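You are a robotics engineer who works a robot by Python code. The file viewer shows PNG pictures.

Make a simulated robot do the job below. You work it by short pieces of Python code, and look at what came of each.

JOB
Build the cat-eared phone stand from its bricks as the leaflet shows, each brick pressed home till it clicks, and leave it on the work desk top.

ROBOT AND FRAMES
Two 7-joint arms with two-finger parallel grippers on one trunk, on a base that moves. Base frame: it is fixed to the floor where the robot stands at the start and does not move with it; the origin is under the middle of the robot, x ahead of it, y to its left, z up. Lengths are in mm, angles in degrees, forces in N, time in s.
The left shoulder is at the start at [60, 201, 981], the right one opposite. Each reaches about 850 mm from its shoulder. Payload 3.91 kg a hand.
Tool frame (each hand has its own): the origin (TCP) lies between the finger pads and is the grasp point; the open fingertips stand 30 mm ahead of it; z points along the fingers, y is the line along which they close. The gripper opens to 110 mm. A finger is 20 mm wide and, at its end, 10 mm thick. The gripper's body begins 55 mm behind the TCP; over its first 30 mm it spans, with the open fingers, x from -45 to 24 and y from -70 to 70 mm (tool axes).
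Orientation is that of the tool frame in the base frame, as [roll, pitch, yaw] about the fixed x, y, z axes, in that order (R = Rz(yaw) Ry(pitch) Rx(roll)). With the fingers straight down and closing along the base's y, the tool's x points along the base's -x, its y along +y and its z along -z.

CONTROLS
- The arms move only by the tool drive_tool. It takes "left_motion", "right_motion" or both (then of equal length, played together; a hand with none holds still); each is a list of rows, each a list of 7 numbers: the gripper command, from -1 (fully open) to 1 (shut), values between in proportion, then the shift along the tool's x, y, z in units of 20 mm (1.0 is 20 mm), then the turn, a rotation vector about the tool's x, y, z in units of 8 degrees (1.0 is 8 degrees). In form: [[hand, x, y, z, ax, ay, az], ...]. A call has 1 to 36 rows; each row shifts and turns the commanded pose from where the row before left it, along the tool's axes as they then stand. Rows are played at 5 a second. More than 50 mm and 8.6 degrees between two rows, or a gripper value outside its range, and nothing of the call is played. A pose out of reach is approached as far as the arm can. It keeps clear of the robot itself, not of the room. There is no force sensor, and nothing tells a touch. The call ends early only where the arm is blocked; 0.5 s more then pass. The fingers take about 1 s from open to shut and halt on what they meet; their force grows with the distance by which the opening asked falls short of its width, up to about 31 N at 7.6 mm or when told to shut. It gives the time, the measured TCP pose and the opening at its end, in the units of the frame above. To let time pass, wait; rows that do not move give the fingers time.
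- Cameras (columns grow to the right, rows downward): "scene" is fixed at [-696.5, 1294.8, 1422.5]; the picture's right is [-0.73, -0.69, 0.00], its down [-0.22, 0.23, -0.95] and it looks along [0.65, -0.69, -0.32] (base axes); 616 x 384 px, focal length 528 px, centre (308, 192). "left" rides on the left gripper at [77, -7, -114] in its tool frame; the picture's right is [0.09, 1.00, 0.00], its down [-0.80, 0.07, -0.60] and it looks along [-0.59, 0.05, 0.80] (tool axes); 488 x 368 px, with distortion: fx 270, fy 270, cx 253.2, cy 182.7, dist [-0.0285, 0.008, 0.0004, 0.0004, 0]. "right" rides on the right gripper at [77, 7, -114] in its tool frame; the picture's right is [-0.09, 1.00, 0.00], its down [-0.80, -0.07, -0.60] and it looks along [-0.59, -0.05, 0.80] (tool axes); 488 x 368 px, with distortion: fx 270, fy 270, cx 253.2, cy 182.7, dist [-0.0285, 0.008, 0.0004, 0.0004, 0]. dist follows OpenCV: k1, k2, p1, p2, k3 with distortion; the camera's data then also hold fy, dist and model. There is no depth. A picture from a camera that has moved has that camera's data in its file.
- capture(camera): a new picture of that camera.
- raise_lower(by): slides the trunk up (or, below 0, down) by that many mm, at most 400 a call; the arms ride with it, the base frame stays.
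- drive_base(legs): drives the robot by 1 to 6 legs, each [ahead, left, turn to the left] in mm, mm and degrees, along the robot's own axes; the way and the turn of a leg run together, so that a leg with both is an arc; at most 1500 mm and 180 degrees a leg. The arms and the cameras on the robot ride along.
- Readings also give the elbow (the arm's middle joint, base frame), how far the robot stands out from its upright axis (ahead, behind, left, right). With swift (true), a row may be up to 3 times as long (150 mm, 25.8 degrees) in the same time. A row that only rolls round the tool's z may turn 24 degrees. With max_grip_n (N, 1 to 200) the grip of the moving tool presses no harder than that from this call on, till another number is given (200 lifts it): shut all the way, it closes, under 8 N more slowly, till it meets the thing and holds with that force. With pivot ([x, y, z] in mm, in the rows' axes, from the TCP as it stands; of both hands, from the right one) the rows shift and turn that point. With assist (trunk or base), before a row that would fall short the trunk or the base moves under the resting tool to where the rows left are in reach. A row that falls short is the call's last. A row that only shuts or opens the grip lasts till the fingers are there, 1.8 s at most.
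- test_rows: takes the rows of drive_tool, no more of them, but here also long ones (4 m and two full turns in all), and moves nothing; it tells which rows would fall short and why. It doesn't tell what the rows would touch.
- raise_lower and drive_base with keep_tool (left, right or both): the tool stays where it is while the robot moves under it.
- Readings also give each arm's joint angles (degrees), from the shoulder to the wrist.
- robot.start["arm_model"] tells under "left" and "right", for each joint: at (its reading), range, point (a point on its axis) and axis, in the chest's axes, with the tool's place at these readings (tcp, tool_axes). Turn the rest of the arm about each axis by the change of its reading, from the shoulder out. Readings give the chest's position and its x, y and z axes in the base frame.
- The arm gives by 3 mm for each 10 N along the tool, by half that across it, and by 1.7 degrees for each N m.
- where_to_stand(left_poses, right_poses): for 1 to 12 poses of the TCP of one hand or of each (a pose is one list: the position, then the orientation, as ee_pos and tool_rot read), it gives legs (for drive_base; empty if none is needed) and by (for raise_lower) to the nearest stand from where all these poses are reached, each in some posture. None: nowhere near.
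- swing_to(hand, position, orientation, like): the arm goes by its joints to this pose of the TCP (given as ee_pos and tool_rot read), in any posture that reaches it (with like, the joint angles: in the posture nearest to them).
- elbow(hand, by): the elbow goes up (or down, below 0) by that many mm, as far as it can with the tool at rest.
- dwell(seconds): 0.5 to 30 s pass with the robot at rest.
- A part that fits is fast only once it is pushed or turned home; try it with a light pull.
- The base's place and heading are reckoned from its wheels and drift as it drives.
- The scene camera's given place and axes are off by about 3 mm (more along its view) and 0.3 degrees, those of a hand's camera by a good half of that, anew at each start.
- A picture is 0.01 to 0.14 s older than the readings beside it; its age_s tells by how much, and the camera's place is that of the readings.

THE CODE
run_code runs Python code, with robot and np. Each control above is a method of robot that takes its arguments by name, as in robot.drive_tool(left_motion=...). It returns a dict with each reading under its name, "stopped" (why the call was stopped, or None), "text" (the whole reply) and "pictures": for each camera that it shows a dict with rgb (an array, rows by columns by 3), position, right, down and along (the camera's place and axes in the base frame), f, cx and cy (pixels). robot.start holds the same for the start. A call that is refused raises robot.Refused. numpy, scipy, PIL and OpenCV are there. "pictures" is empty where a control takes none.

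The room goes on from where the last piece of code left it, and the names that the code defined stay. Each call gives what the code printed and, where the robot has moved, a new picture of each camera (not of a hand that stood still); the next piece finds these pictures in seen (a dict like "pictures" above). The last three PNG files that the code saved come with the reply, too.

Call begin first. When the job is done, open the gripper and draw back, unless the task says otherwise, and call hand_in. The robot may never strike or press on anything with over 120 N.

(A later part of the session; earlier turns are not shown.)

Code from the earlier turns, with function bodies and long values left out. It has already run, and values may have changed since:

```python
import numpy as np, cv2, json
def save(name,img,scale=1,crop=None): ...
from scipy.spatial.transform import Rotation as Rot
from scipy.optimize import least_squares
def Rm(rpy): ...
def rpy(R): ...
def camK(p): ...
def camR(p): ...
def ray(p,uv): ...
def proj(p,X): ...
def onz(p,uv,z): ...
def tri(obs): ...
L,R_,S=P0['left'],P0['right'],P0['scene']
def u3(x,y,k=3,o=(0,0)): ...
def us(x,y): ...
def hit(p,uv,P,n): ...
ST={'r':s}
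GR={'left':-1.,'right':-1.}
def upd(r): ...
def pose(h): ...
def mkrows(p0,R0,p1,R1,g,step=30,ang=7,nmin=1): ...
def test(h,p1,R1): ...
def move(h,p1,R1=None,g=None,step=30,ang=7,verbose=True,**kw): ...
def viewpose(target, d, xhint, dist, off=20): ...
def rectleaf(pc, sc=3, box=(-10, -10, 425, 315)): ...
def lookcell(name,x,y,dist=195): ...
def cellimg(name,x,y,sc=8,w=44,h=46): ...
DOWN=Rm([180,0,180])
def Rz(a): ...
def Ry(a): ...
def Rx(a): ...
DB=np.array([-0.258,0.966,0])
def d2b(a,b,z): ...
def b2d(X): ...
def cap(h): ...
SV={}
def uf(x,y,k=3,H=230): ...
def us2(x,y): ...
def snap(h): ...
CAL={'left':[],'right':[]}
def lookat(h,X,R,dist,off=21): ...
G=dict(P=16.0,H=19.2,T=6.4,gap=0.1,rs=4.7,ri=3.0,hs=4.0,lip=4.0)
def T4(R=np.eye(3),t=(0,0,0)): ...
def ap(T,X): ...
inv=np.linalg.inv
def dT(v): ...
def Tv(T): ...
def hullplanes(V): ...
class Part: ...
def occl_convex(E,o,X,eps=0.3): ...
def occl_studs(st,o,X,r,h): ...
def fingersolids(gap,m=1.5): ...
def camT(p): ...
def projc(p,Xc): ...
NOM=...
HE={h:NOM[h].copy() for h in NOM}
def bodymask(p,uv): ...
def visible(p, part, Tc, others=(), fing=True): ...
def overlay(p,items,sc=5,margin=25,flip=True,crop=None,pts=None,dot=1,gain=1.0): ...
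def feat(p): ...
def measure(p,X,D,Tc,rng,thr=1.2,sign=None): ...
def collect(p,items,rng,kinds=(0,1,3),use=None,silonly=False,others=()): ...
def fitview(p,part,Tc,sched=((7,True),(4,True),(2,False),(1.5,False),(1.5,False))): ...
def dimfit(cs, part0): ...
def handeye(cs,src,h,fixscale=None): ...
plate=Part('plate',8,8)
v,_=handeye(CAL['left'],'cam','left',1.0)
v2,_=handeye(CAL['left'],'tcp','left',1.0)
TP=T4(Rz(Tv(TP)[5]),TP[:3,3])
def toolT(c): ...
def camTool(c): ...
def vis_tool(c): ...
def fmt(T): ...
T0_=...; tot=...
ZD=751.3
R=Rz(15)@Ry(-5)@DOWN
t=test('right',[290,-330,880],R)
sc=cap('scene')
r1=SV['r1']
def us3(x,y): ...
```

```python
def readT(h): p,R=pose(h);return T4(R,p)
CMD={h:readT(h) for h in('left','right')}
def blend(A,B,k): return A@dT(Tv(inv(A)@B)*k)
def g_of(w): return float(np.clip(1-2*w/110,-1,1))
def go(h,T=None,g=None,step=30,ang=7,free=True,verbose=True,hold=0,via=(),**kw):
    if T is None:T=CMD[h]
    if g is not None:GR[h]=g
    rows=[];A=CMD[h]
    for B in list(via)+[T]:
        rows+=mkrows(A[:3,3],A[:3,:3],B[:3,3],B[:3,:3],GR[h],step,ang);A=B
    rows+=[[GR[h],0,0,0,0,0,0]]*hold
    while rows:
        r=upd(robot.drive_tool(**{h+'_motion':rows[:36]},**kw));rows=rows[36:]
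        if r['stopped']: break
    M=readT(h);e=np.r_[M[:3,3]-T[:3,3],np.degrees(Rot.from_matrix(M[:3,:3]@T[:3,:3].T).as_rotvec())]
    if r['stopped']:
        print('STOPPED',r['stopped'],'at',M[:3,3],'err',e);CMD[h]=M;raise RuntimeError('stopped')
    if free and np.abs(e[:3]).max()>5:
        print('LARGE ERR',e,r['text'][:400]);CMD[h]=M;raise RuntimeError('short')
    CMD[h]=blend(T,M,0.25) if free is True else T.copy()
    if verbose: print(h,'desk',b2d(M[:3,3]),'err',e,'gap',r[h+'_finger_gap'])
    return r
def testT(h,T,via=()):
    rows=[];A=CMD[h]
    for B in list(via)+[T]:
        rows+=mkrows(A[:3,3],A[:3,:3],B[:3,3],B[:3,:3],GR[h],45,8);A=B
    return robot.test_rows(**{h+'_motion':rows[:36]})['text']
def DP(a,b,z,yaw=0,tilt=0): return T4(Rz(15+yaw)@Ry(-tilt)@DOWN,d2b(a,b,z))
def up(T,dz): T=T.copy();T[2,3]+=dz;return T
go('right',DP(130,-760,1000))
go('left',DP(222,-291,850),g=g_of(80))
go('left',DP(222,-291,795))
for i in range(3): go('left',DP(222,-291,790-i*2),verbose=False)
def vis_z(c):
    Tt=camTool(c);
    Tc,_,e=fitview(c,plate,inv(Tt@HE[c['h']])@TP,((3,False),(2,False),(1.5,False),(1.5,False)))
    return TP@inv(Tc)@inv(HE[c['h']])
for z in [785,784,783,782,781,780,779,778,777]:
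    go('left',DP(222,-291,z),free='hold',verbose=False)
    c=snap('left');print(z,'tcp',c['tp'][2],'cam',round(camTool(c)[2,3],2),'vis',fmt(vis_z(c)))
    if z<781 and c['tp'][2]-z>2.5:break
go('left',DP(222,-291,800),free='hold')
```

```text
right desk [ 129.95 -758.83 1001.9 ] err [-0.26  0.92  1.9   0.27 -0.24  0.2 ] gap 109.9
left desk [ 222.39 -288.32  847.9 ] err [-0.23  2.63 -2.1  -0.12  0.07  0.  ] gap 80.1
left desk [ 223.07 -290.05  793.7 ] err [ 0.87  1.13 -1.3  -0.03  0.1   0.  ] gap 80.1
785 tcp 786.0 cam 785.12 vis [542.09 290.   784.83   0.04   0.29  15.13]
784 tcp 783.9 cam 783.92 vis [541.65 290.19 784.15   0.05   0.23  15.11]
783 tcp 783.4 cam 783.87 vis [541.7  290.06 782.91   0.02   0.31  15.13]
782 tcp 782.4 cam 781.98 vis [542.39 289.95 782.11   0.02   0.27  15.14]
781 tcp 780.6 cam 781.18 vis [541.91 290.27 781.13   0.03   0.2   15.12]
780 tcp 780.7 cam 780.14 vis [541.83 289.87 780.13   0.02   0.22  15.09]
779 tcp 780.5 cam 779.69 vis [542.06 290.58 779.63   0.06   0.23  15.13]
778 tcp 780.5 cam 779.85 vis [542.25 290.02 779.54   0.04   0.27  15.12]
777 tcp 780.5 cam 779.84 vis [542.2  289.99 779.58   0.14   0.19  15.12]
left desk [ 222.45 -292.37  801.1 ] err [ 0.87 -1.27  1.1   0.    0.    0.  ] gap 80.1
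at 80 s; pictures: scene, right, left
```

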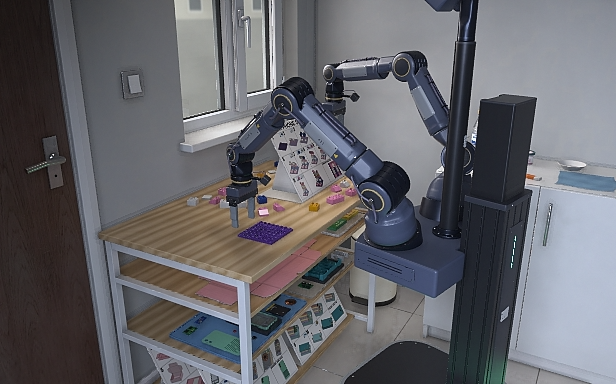

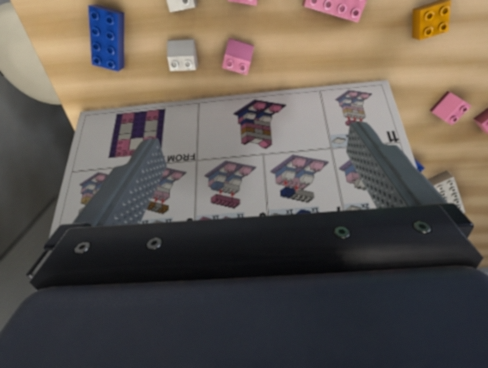

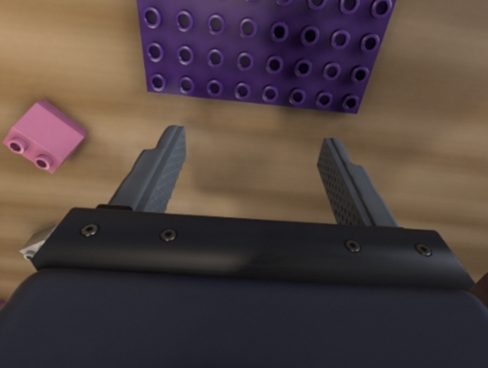

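```python
ZT=779.8
go('left',DP(222,-291,840),g=-1)
BV=[]
for a,b,z,yaw,tilt in [(235,-420,835,0,0),(215,-440,835,0,25),(240,-440,840,-50,15),(250,-420,835,60,15)]:
    T=DP(a,b,z,yaw,tilt);t=testT('left',T)
    if 'every' not in t: print(t);continue
    go('left',T);BV.append(snap('left'))
save('a.png',np.vstack([c['rgb'][:230][::-1,::-1] for c in BV[:2]]),3)
save('b.png',np.vstack([c['rgb'][:230][::-1,::-1] for c in BV[2:]]),3)
```

```text
left desk [ 221.82 -290.86  841.3 ] err [-0.13  0.03  1.3  -0.12  0.07  0.  ] gap 109.9
left desk [ 234.3  -420.45  835.1 ] err [-0.47 -0.71  0.1  -0.03  0.1   0.1 ] gap 109.9
left desk [ 215.42 -440.76  835.3 ] err [ 0.69 -0.73  0.3   0.15  0.14  0.18] gap 109.9
left desk [ 240.07 -438.34  840.3 ] err [-0.26  1.52  0.3  -0.08  0.06 -0.13] gap 109.9
left desk [ 249.47 -420.98  835.1 ] err [-0.16 -1.18  0.1   0.1  -0.03  0.3 ] gap 109.9
at 89 s; pictures: scene, left, a.png, b.png
```

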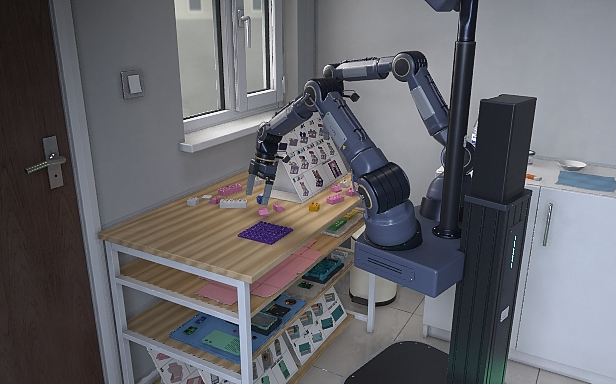

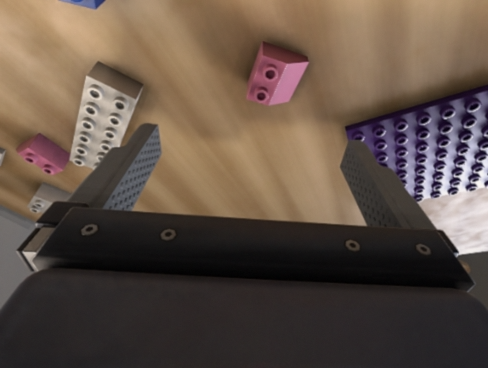

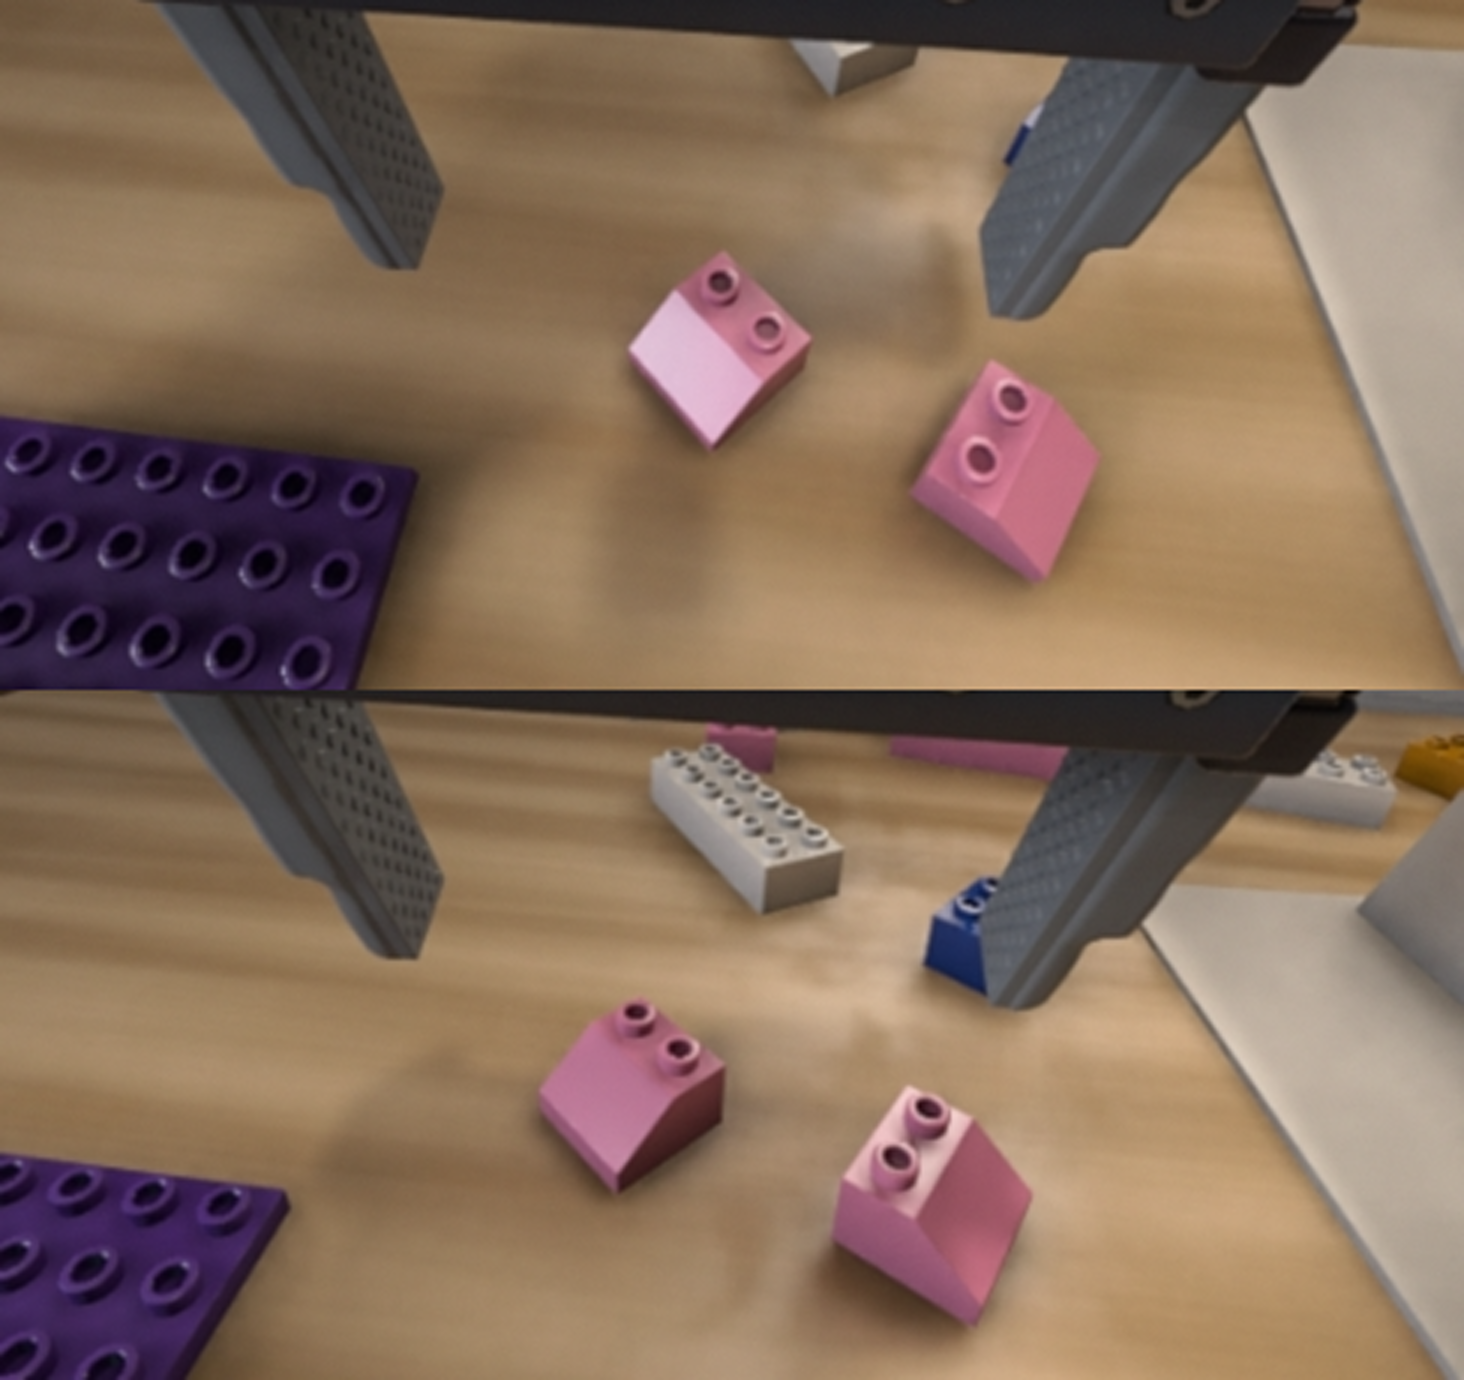

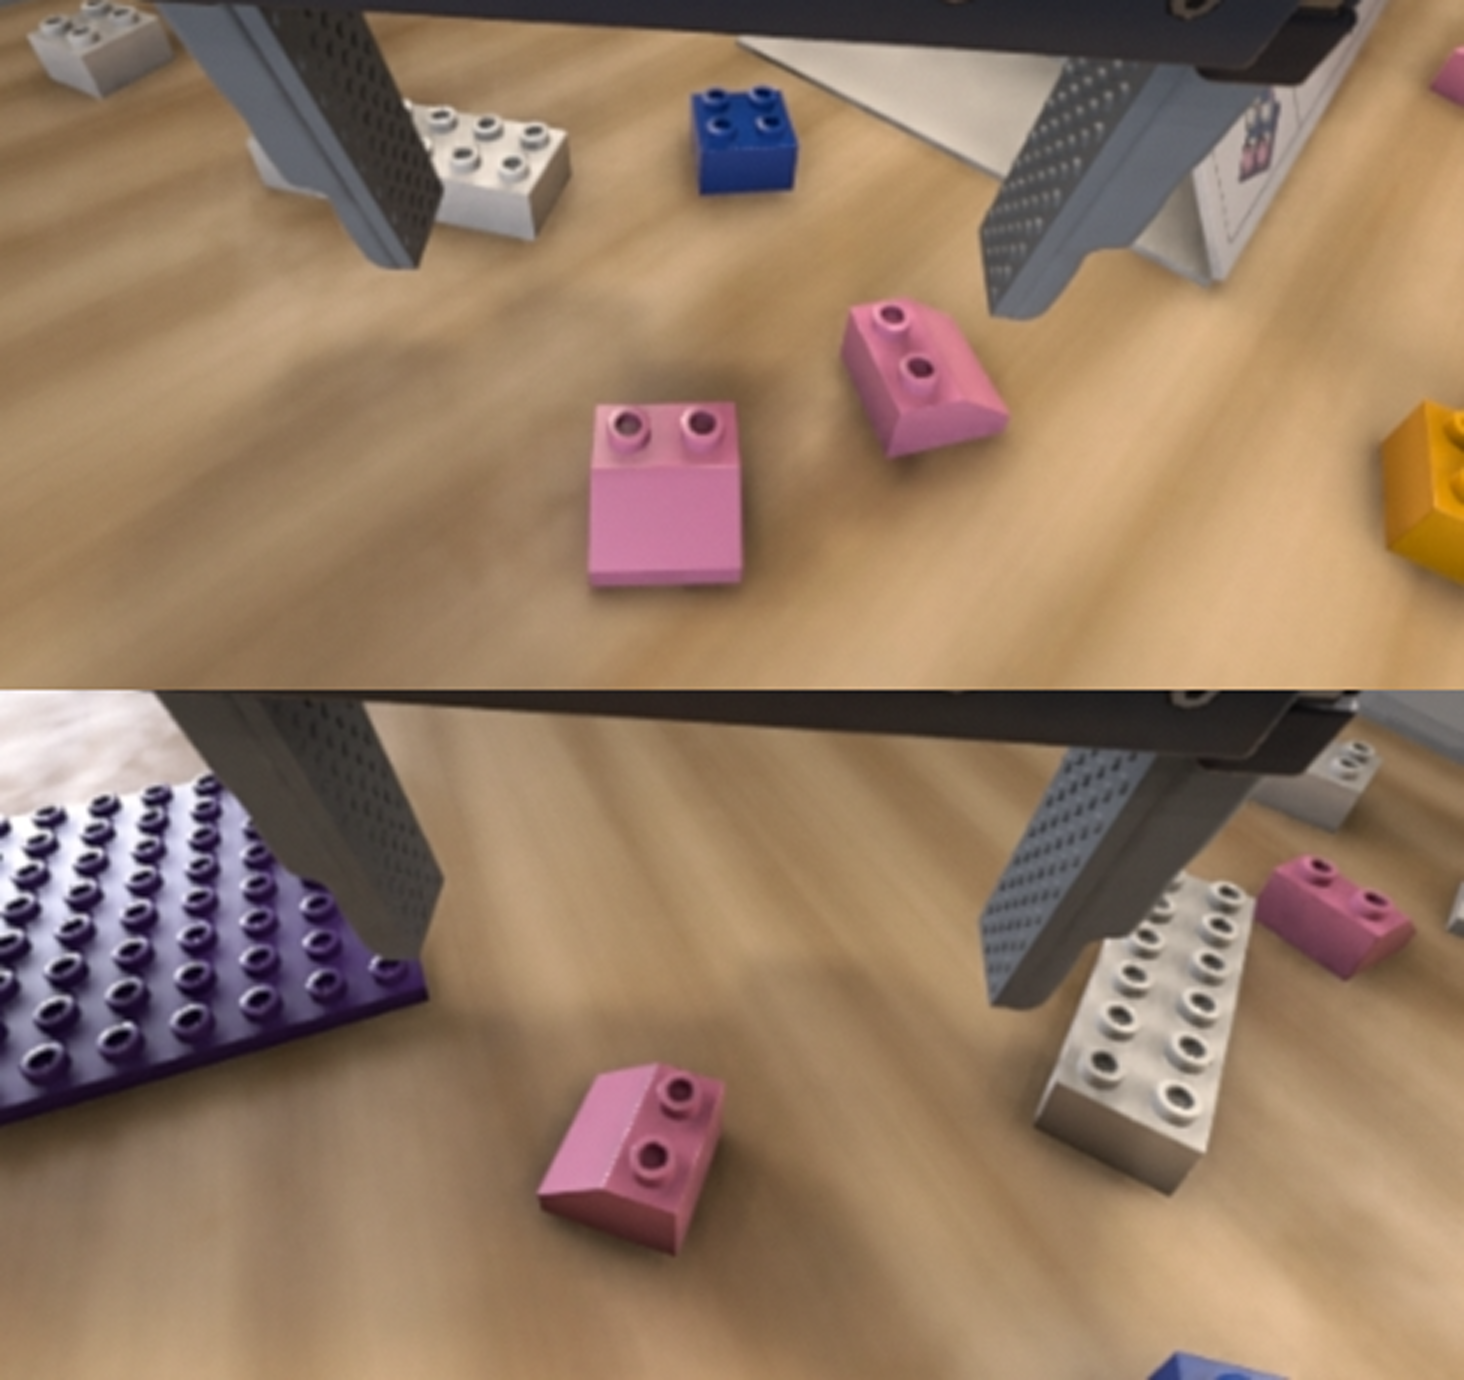

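```python
def toolW(c):
    return c['Tw'] if 'Tw' in c else blend(toolT(c),camTool(c),0.5)
def camW(c): return toolW(c)@HE[c['h']] if 'h' in c else camT(c)
def pw(c,uv,z):
    K,d=camK(c);n=cv2.undistortPoints(np.array(uv,float).reshape(-1,1,2),K,d).reshape(2)
    T=camW(c);v=T[:3,:3]@np.r_[n,1];return T[:3,3]+v*(z-T[2,3])/v[2]
def grads(p):
    if 'GX' not in p:
        F=cv2.GaussianBlur(feat(p),(0,0),0.9)
        p['GX']=cv2.Sobel(F,cv2.CV_32F,1,0)/8;p['GY']=cv2.Sobel(F,cv2.CV_32F,0,1)/8
    return p['GX'],p['GY']
def coarse(c,part,T0,rad=8,yaws=np.arange(-20,21,4),st=1.0,others=()):
    Ci=inv(camW(c));GX,GY=grads(c);best=(-1,None)
    g=np.arange(-rad,rad+.01,st);off=np.array([(x,y,0) for x in g for y in g])
    for yw in yaws:
        T=T0@T4(Rz(yw));vis,sil=visible(c,part,Ci@T,[(q,Ci@Tq) for q,Tq in others]);sel=vis&(part.K!=2)
        if sel.sum()<10: continue
        Xw=ap(T,part.X[sel]);u0=projc(c,ap(Ci,Xw));t=projc(c,ap(Ci,Xw+part.D[sel]@T[:3,:3].T*.3))-u0;t/=np.linalg.norm(t,axis=1)[:,None]+1e-9
        u=projc(c,ap(Ci,Xw[None]+off[:,None])).astype(np.float32)
        gx=cv2.remap(GX,u[...,0],u[...,1],cv2.INTER_LINEAR);gy=cv2.remap(GY,u[...,0],u[...,1],cv2.INTER_LINEAR)
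        m=np.linalg.norm(-gx*t[None,:,1,None]+gy*t[None,:,0,None],axis=2)
        s_=np.minimum(m,7).mean(1);k=s_.argmax()
        if s_[k]>best[0]: T=T.copy();T[:3,3]+=off[k];best=(s_[k],T)
    return best[1],best[0]
def fitW(cs,part,T,dofs=(0,1,5),rngs=(2.5,1.5,1.5),others=(),kinds=(0,1,3),prior=None):
    dofs=list(dofs)
    def mk(v): w=np.zeros(6);w[dofs]=v;return T@dT(w)
    for rng in rngs:
        ms=[]
        for c in cs:
            Ci=inv(camW(c));o=collect(c,[(part,Ci@T)],rng,kinds=kinds,others=[(q,Ci@Tq) for q,Tq in others])
            if o: ms.append((c,Ci)+o[0][1:])
        f=lambda v:np.concatenate([((projc(c,ap(Ci@mk(v),part.X[idx]))-m)*n).sum(1)*w for c,Ci,idx,m,n,w in ms]+[v*0.02])
        r=least_squares(f,np.zeros(len(dofs)),loss='soft_l1',f_scale=0.3);T=mk(r.x)
    res=np.concatenate([np.abs(((projc(c,ap(Ci@T,part.X[idx]))-m)*n).sum(1))[w>0.3] for c,Ci,idx,m,n,w in ms])
    return T,float(np.median(res))
def yawof(T): return np.degrees(np.arctan2(T[1,0],T[0,0]))
def dpose(T): return np.r_[b2d(T[:3,3]),(yawof(T)-15+180)%360-180]
def locpix(c,part,uv,sym=None,rad=9):
    X=pw(c,uv,ZD+part.h*(0.7 if part.kind=='slope' else 1));X[2]=ZD
    sym=sym or (360 if part.kind=='slope' else 90 if part.nx==part.ny else 180)
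    T,sc_=coarse(c,part,T4(Rz(15),X),rad,np.arange(-sym/2,sym/2,4))
    return fitW([c],part,T)
def showW(c,items,**kw): Ci=inv(camW(c));return overlay(c,[(q,Ci@T) for q,T in items],**kw)
slope=Part('slope',2,2)
Ts,e=locpix(BV[2],slope,uf(665,490));print(dpose(Ts),e)
ims=[]
for c in BV:
    T,e=fitW([c],slope,Ts,dofs=(0,1,2,5),rngs=(3,2,1.5,1.5));print(dpose(T),e);c['Tc']=inv(camW(c))@T
    u=projc(c,c['Tc'][:3,3]).astype(int);x0=u[0]-45;y0=max(0,u[1]-45)
    ims.append(showW(c,[(slope,T)],sc=7,crop=(x0,y0,x0+90,y0+90)))
save('a.png',np.vstack([np.hstack(ims[:2]),np.hstack(ims[2:])]))
print(fitW(BV,slope,Ts,dofs=(0,1,2,5))[0][:3,3])
```

```text
[ 232.11 -423.44  751.3  -133.36] 0.3447730125428764
[ 233.65 -423.89  747.9  -133.34] 0.2740491123629862
[ 231.78 -423.89  752.15 -134.6 ] 0.47849195868766015
[ 232.85 -424.15  749.63 -132.93] 0.23813817599873288
[ 233.12 -424.7   751.42 -133.52] 0.42806309644661367
[586.57 163.61 750.77]
at 89 s; pictures: a.png
```

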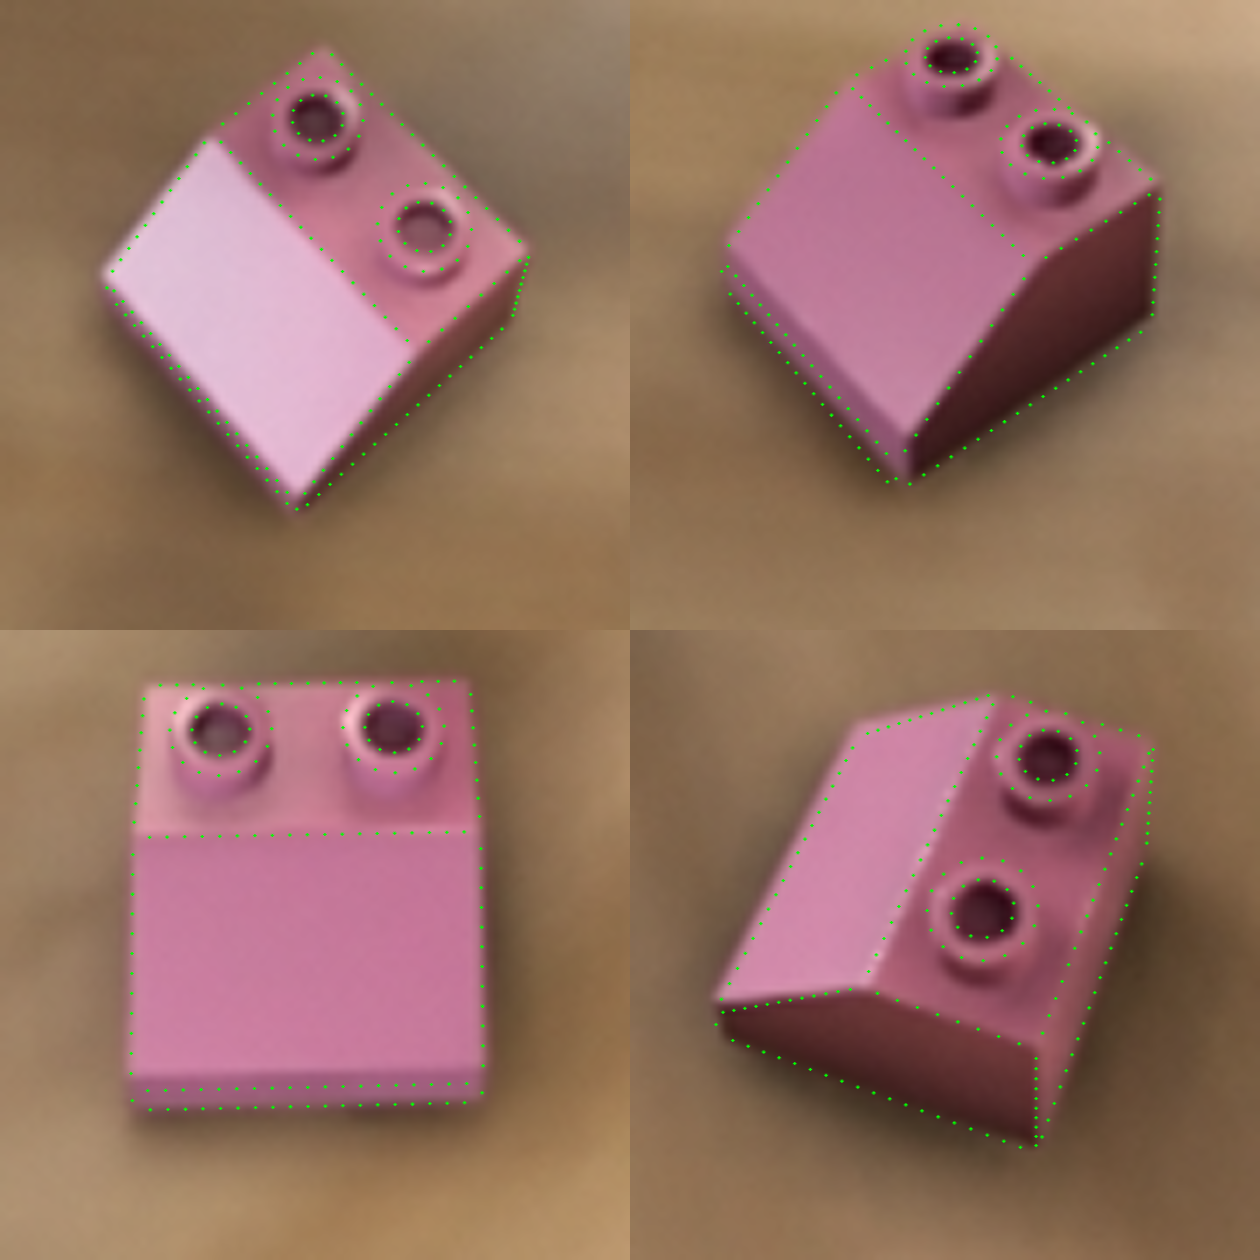

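```python
for H in (18.4,18.8,19.2,19.6):
  for lip in (5.6,6.4,7.2):
    G.update(H=H,lip=lip);slope=Part('slope',2,2)
    o=[fitW([c],slope,Ts,dofs=(0,1,2,5),rngs=(3,2,1.5,1.5)) for c in BV]
    print(H,lip,np.array([e for T,e in o]),np.array([T[2,3] for T,e in o]))
G.update(H=19.2,lip=6.4);slope=Part('slope',2,2)
b22=Part('brick',2,2);b24=Part('brick',4,2);b26=Part('brick',6,2)
ZD=750.2
T6,e=locpix(BV[1],b26,uf(750,110));print(dpose(T6),e)
T6,e=fitW(BV[1:],b26,T6,dofs=(0,1,2,5));print(dpose(T6),e)
T2,e=locpix(BV[2],b22,uf(745,120));T2,e=fitW(BV[1:3],b22,T2,dofs=(0,1,2,5));print(dpose(T2),e)
save('a.png',showW(BV[3],[(b26,T6),(plate,TP)],sc=4,margin=8))
```

```text
18.4 5.6 [0.17 0.23 0.29 0.27] [749.91 750.57 750.   751.66]
18.4 6.4 [0.12 0.13 0.2  0.24] [750.31 750.98 750.47 750.93]
18.4 7.2 [0.12 0.21 0.17 0.21] [750.74 751.41 751.07 750.23]
18.8 5.6 [0.16 0.21 0.26 0.28] [749.34 749.73 749.21 751.42]
18.8 6.4 [0.1  0.12 0.2  0.21] [749.85 750.2  749.72 750.75]
18.8 7.2 [0.12 0.18 0.18 0.2 ] [750.12 750.55 750.27 749.97]
19.2 5.6 [0.17 0.24 0.29 0.32] [748.69 748.89 748.48 751.03]
19.2 6.4 [0.12 0.15 0.18 0.24] [749.24 749.36 749.04 750.44]
19.2 7.2 [0.09 0.14 0.2  0.2 ] [749.44 749.82 749.41 749.78]
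19.6 5.6 [0.18 0.27 0.34 0.39] [748.17 748.09 747.72 750.62]
19.6 6.4 [0.14 0.21 0.2  0.29] [748.56 748.57 748.29 750.12]
19.6 7.2 [0.11 0.15 0.2  0.24] [748.81 749.04 748.86 749.6 ]
[ 373.09 -441.7   750.2    31.48] 0.200010854443075
[ 373.3  -441.8   749.93   31.22] 0.2983109616743592
[ 306.27 -526.4   749.71  -38.7 ] 0.26723355572819174
at 89 s; pictures: a.png
```

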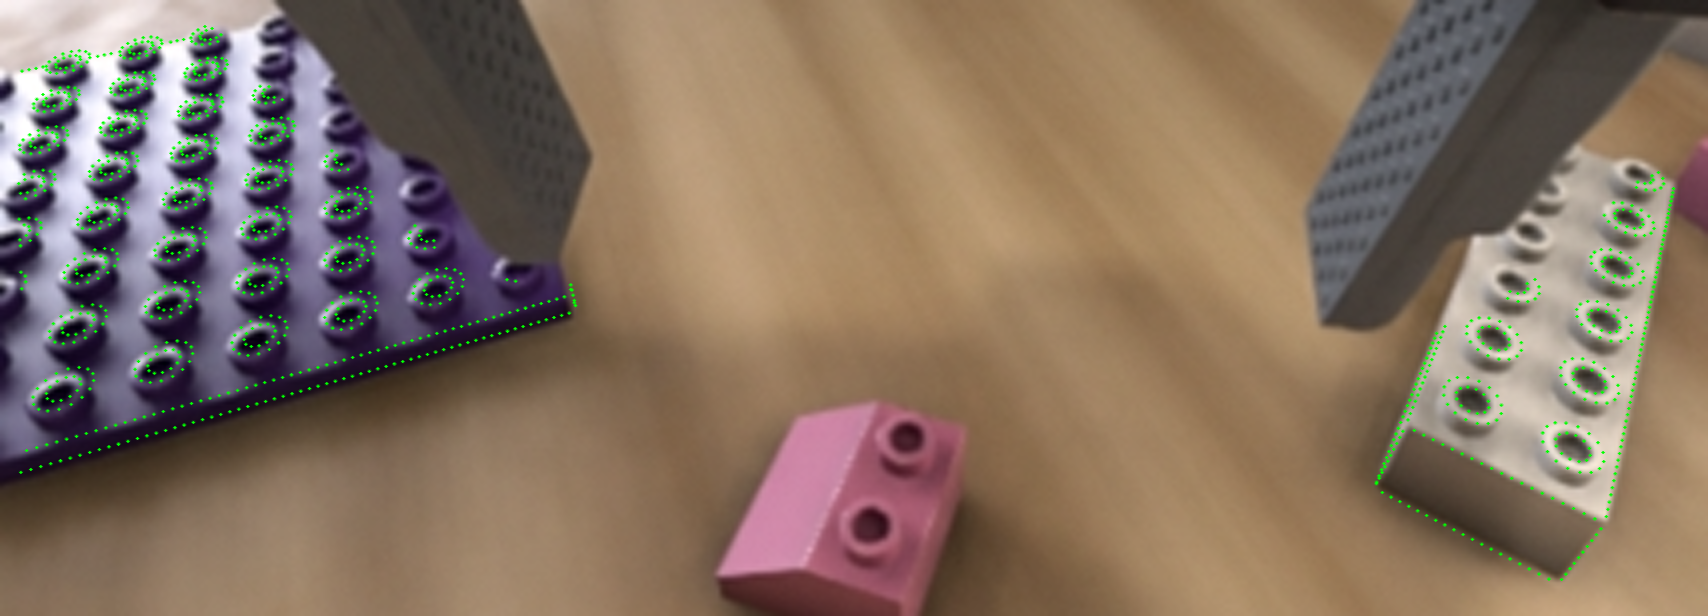

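```python
ZD=749.9;G.update(H=19.2,lip=6.8,T=6.0)
slope=Part('slope',2,2);plate=Part('plate',8,8);tile=Part('tile',2,2);TP[2,3]=756.2-6.0
go('left',DP(200,-350,950))
go('left',T4(DOWN,[400,200,1000]))
go('right',T4(DOWN,[400,-200,1000]))
def resync():
    for h in CMD: CMD[h]=readT(h)
r=upd(robot.raise_lower(by=160));print(r['stopped'])
r=upd(robot.drive_base(legs=[[0,0,15],[0,-283,0]]));print(r['text']);resync()
x,y,hd=r['robot x, y, heading'];print(b2d([x,y,0]))
```

```text
left desk [ 200.39 -349.4   950.4 ] err [ 0.3   0.6   0.4   0.2  -0.36 -0.4 ] gap 109.9
left desk [  62.96 -340.85  999.2 ] err [ 1.2  0.  -0.8 -0.1  0.   0. ] gap 109.9
right desk [ -42.17 -727.87  999.4 ] err [-0.5 -1.1 -0.6  0.  -0.1  0.4] gap 109.9
None
time: 100.8
left_ee_pos: [408.8, 28.6, 1158.9]
left_tool_rot: [-179.9, 0.0, -164.6]
left_finger_gap: 109.9
left_joint angles: [-14.3, 10.5, -1.6, 102.5, -20.3, 72.6, 19.8]
left_elbow: [111.0, 48.8, 1458.4]
right_ee_pos: [514.9, -357.1, 1159.6]
right_tool_rot: [179.9, 0.1, -164.1]
right_finger_gap: 109.9
right_joint angles: [-47.8, 12.8, -40.7, 102.7, -12.2, 70.6, 11.6]
right_elbow: [252.1, -493.9, 1467.8]
trunk travel left (down, up): [-585.0, 5.0]
robot x, y, heading: [76.4, -270.0, 15.6]
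stands out: [449.0, 287.0, 369.0, 323.0]
chest position: [76.5, -269.6, 1140.9]
chest axes: [[0.9636, 0.2672, -0.0014], [-0.2672, 0.9636, 0.0002], [0.0014, 0.0002, 1.0]]
[-372.06 -711.07    0.  ]
at 101 s; pictures: scene, right, left
```

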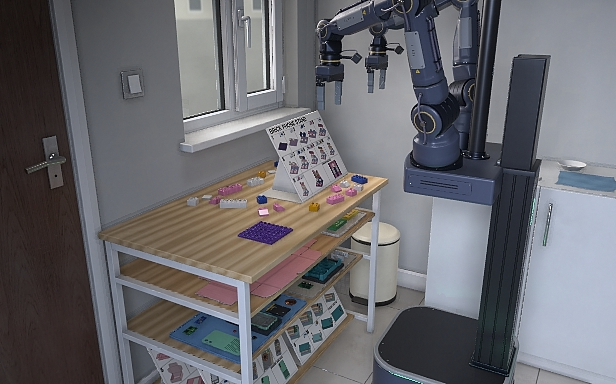

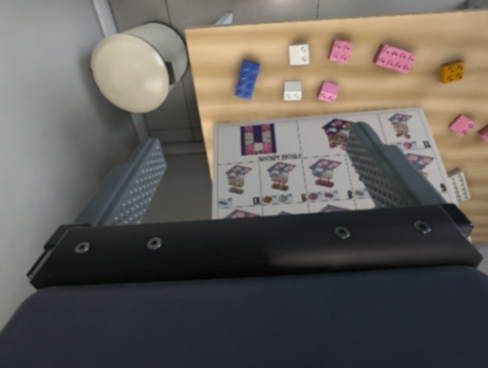

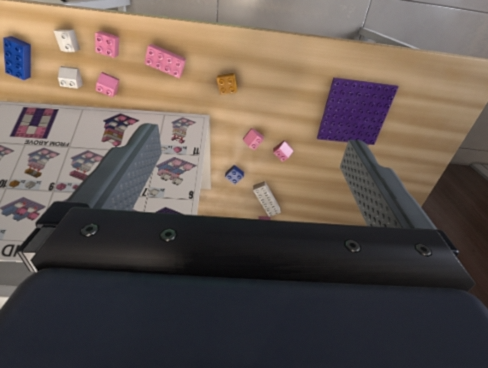

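```python
c=snap('left');T,_=coarse(c,plate,TP,rad=14,yaws=np.arange(-3,3.1,1));T,e=fitW([c],plate,T);print('plate now',dpose(T),'was',dpose(TP),e)
r=upd(robot.drive_base(legs=[[210,0,0]]));print(r['stopped']);resync()
x,y,hd=r['robot x, y, heading'];print(b2d([x,y,0]),hd)
c=snap('left');print(b2d(c['tp']),b2d(pose('right')[0]))
```

```text
plate now [ 135.68 -288.29  750.2    -0.76] was [ 137.14 -291.5   750.2    -0.68] 0.42910721335471824
None
[-161.52 -706.65    0.  ] 15.6
[ 235.24 -505.66 1158.3 ] [ 237.55 -906.58 1159.  ]
at 103 s; pictures: scene, right, left
```

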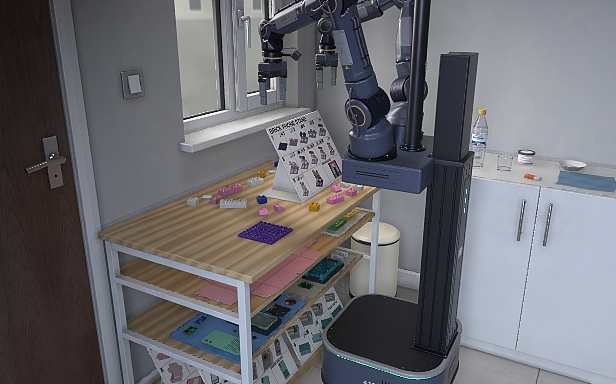

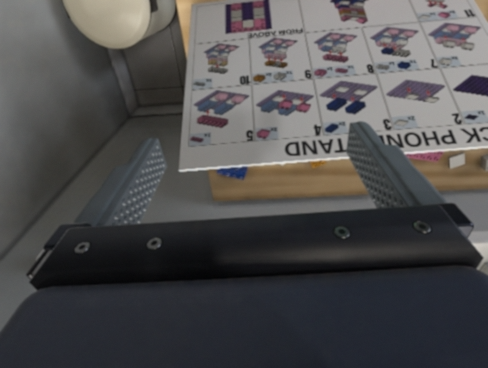

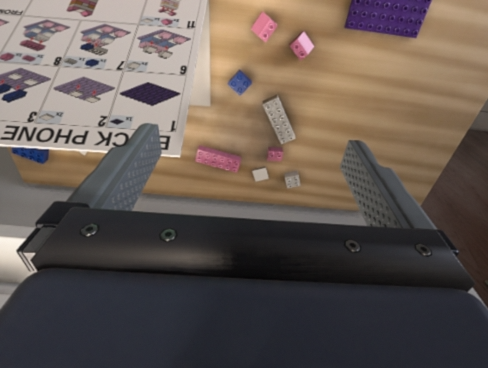

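```python
T=DP(450,-900,1100);print(testT('right',T))
go('right',T);c=snap('right');SV['r2']=c
save('a.png',c['rgb'][:230][::-1,::-1].copy(),3)
print(b2d(ST['r']['right_elbow']),ST['r']['right_joint angles'])
```

```text
every row is in reach
right desk [ 450.55 -898.38 1100.7 ] err [ 0.3   1.5   0.7  -0.34  0.12  0.1 ] gap 109.9
[ 144.58 -890.45 1374.8 ] [-20.9, 51.1, -32.2, 55.6, 4.3, 78.0, -1.0]
at 105 s; pictures: scene, right, a.png
```

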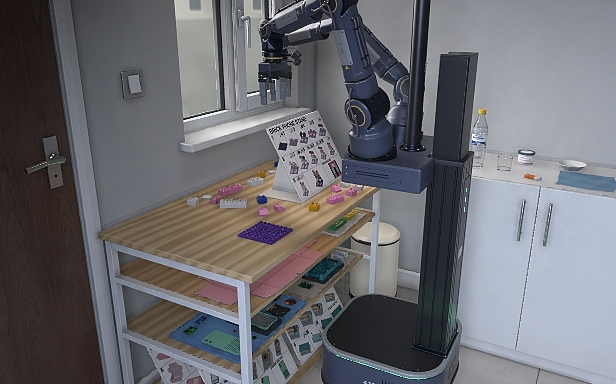

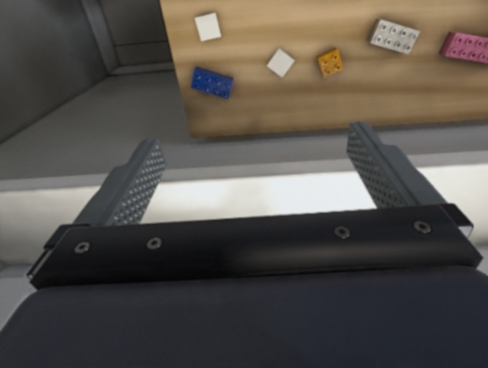

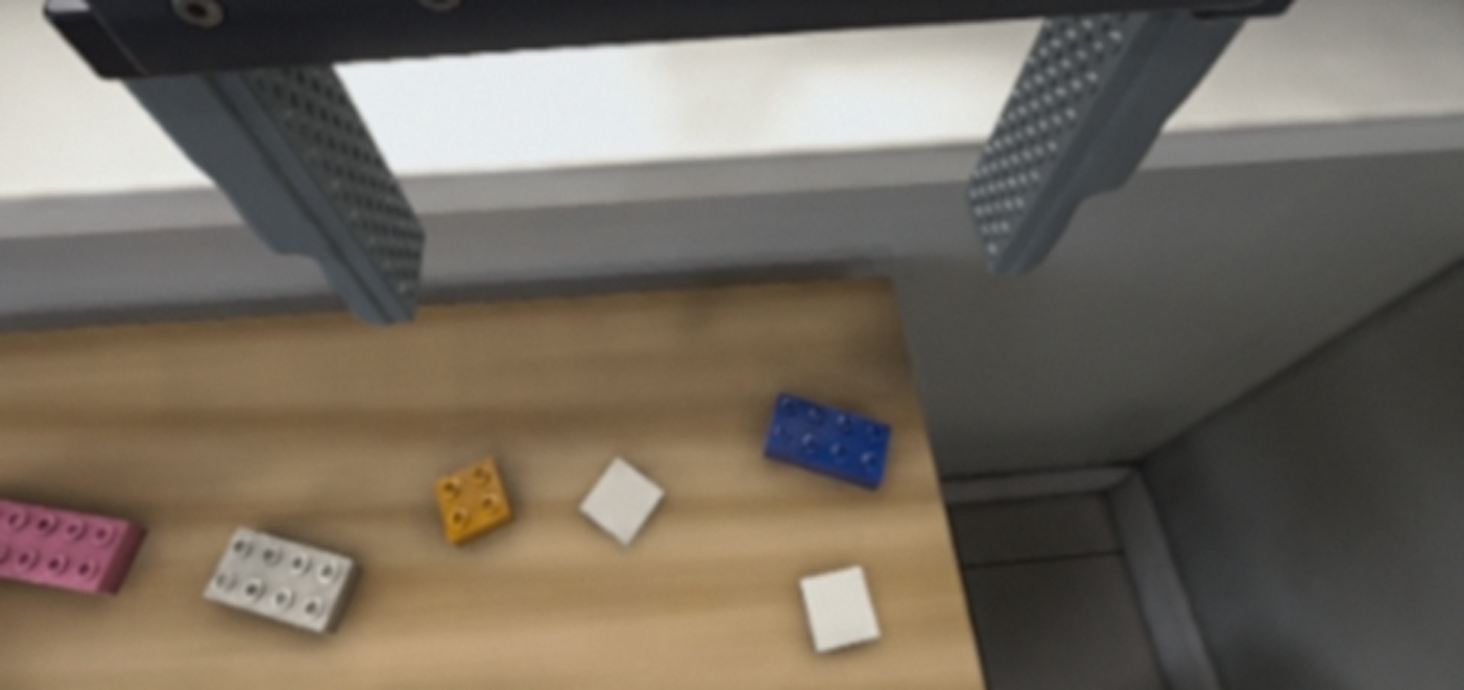

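```python
W={}
PT=dict(tileC=tile,tileB=tile,tileA=tile,blueB=b24,orangeB=b22,w24=b24,p26=b26,w22=b22,psC=slope,w26=b26,b22=b22,psA=slope,psB=slope)
for n,uv in dict(tileC=(840,608),tileB=(622,500),blueB=(828,437),orangeB=(473,497),w24=(277,578)).items():
    W[n],e=locpix(c,PT[n],uf(*uv));print(n,dpose(W[n]),e)
save('a.png',showW(c,[(PT[n],W[n]) for n in W],sc=5,margin=8))
for z in (929,956): print('sill',z,b2d(pw(c,uf(700,198 if z==929 else 161),z)))
print('desk back corner',b2d(pw(c,uf(890,278),ZD)))
# distance model of arm
AM=robot.start['arm_model']
def armpts(h,r=None,q=None):
    r=r or ST['r'];m=AM[h];q=r[h+'_joint angles'] if q is None else q
    C=T4(np.array(r['chest axes']).T,r['chest position']);T=np.eye(4);P=[]
    for i in range(7):
        P.append(ap(C@T,m['point'][i]));Rj=Rot.from_rotvec(np.array(m['axis'][i])*np.radians(q[i]-m['at'][i])).as_matrix();pt=np.array(m['point'][i])
        T=T@T4(Rj,pt-Rj@pt)
    P.append(ap(C@T,m['tcp']));return np.array(P)
print(b2d(armpts('right')))
def leafclear(h):
    P=b2d(armpts(h));top=np.array([[322,b,1024] for b in np.linspace(-1000,-570,44)])
    S_=np.vstack([P[i]+(P[j]-P[i])*t for i,j in((1,3),(3,5),(5,7)) for t in np.linspace(0,1,25)])
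    return np.linalg.norm(S_[:,None]-top[None],axis=2).min()
print(leafclear('right'))
```

```text
tileC [ 416.46 -965.9   749.9     6.4 ] 0.18013675140743038
tileB [ 476.75 -859.29  749.9   -40.12] 0.22069217603806393
blueB [ 496.46 -972.84  749.9    67.61] 0.3168392704216107
orangeB [ 480.89 -782.33  749.9    20.92] 0.32118127605690433
w24 [ 450.78 -690.34  749.9    71.89] 0.3366225568283303
sill 929 [ 553.59 -907.35  929.  ]
sill 956 [ 553.62 -907.27  956.  ]
desk back corner [  596.03 -1032.82   749.9 ]
[[-102.2  -854.04  989.19]
 [-101.54 -909.12 1140.4 ]
 [ -27.77 -903.6  1209.84]
 [ 144.15 -890.84 1371.79]
 [ 241.72 -892.51 1350.73]
 [ 449.07 -895.93 1305.87]
 [ 448.77 -896.35 1235.87]
 [ 448.28 -897.06 1100.87]]
147.8641846888474
at 105 s; pictures: a.png
```

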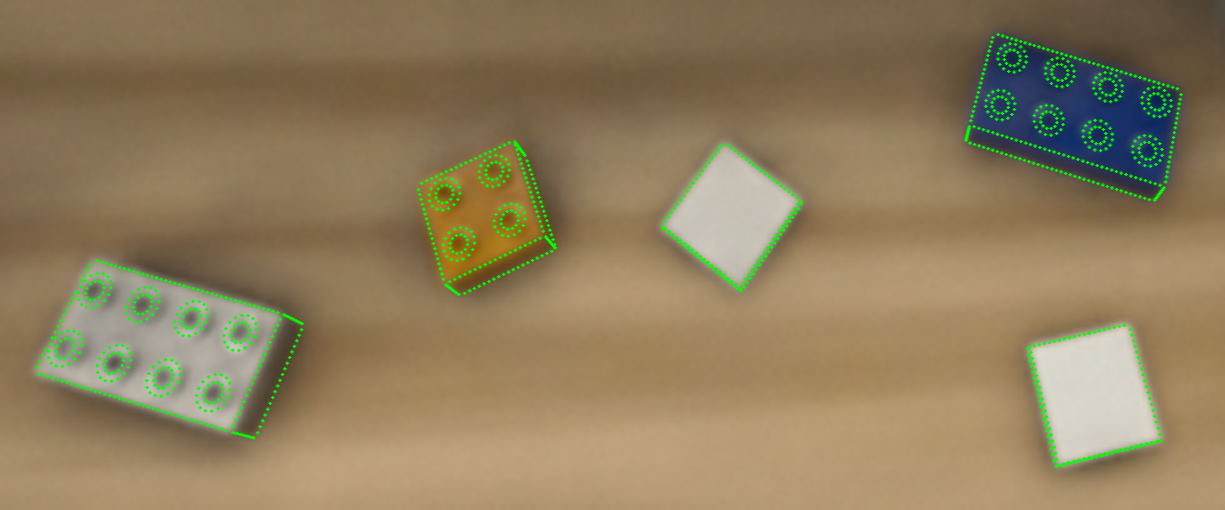

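```python
T=DP(330,-520,1200,-80,65);t=testT('left',T);print(t)
if 'every' in t:
    go('left',T);c2=snap('left');SV['arm']=c2
    im=cv2.resize(c2['rgb'],None,fx=3,fy=3,interpolation=cv2.INTER_CUBIC)
    P=armpts('right');u=projc(c2,ap(inv(camW(c2)),P))
    for q in u: cv2.circle(im,(int(q[0]*3+1),int(q[1]*3+1)),4,(0,255,0),-1)
    save('a.png',im[:690][::-1,::-1].copy())
sc=cap('scene');save('b.png',sc['rgb'],5,(230,0,470,170))
```

```text
every row is in reach
left desk [ 329.27 -519.39 1201.7 ] err [-0.74  0.28  1.7   0.14 -0.31  0.13] gap 109.9
at 108 s; pictures: scene, left, a.png, b.png
```

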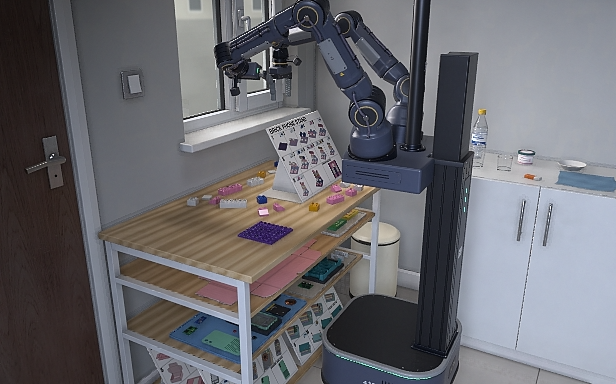

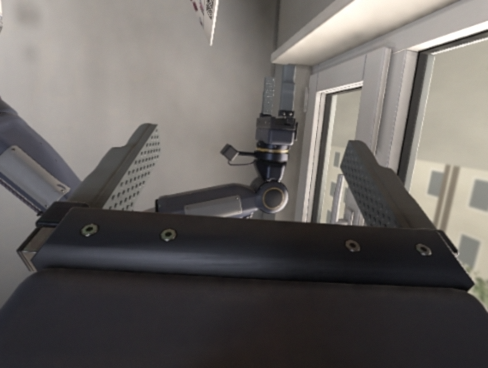

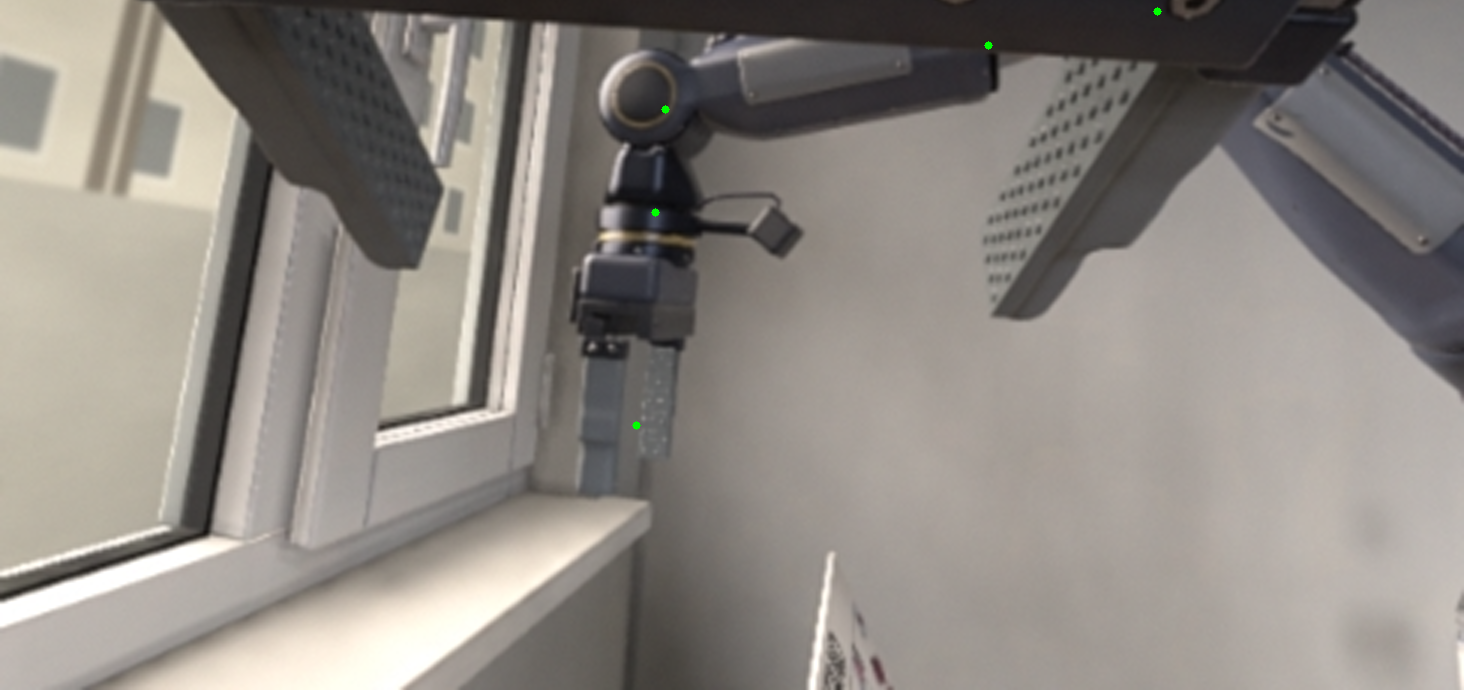

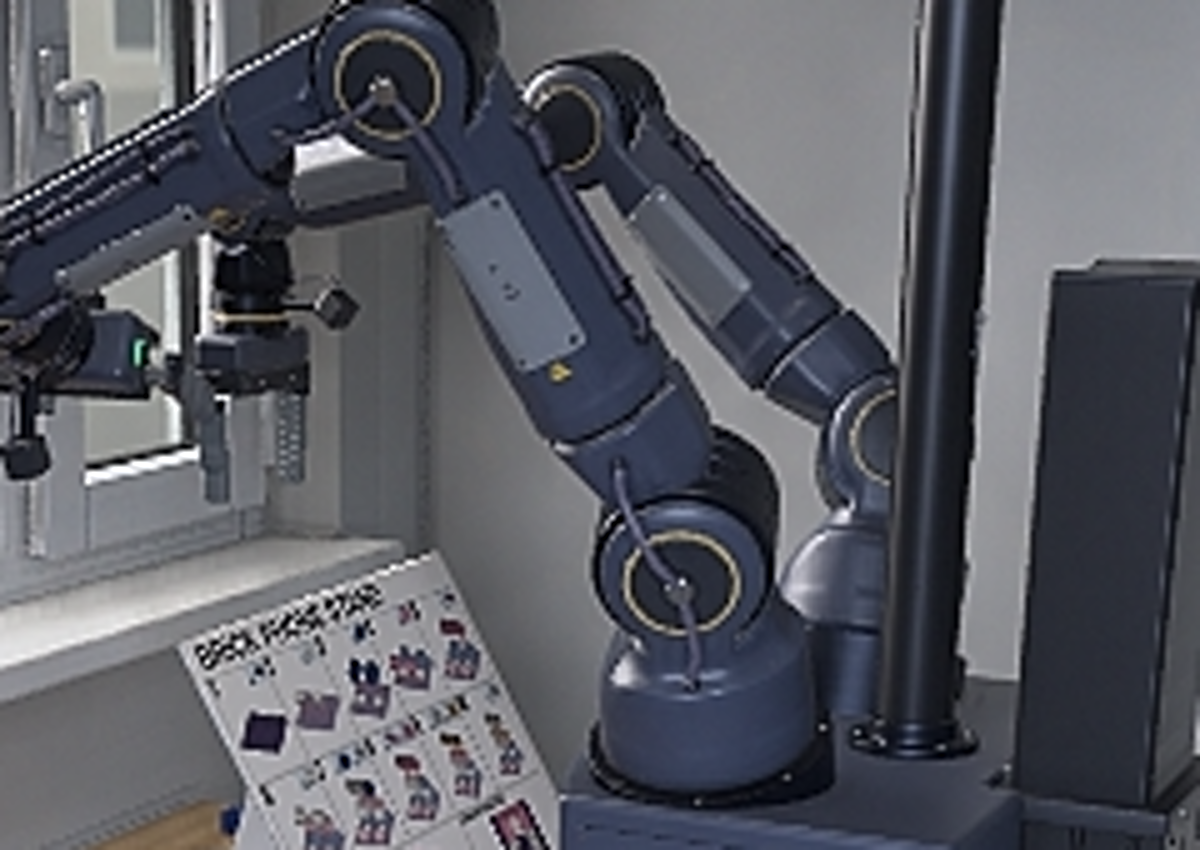

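```python
def pwb(c,uv,b):
    K,d=camK(c);n=cv2.undistortPoints(np.array(uv,float).reshape(-1,1,2),K,d).reshape(2)
    T=camW(c);v=T[:3,:3]@np.r_[n,1];o=T[:3,3];t=(b-b2d(o)[1])/(v@DB);return b2d(o+v*t)
print('leaf TR',pwb(c2,uf(832,552),-995),pwb(c2,uf(832,552),-985))
print('sill',pwb(c2,uf(650,505),-1300),pwb(c2,uf(400,655),-700))
go('left',DP(230,-400,1150))
r=upd(robot.drive_base(legs=[[18,0,0]]));print(r['stopped']);resync()
x,y,hd=r['robot x, y, heading'];print(b2d([x,y,0]),hd)
T=DP(435,-966,1100,96.4);print(testT('right',DP(416,-966,782,96.4),via=[T,DP(435,-966,900,96.4)]))
go('right',T);print(leafclear('right'))
go('right',DP(435,-966,960,96.4));print(leafclear('right'),b2d(ST['r']['right_elbow']))
c=snap('right');save('a.png',c['rgb'][:230][::-1,::-1].copy(),3)
```

```text
leaf TR [ 327.73 -995.   1016.59] [ 327.22 -985.   1019.25]
sill [  542.47 -1300.     956.48] [ 477.16 -700.   1034.04]
left desk [ 230.66 -399.19 1149.2 ] err [ 0.52  0.86 -0.8   0.32 -0.02  0.1 ] gap 109.9
stopped in leg 1: the robot was blocked (the scanner: something stands in the base's way); the commanded pose is now the measured one
[-161.61 -706.63    0.  ] 15.6
every row is in reach
right desk [ 434.6  -966.25 1101.2 ] err [-0.14 -0.57  1.2  -0.04  0.09  0.  ] gap 109.9
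135.28269735570177
right desk [ 434.38 -967.43  960.7 ] err [-0.04 -1.77  0.7   0.02  0.22 -0.1 ] gap 109.9
111.80655330776871 [ 169.21 -969.88 1333.  ]
at 118 s; pictures: scene, right, left, a.png
```

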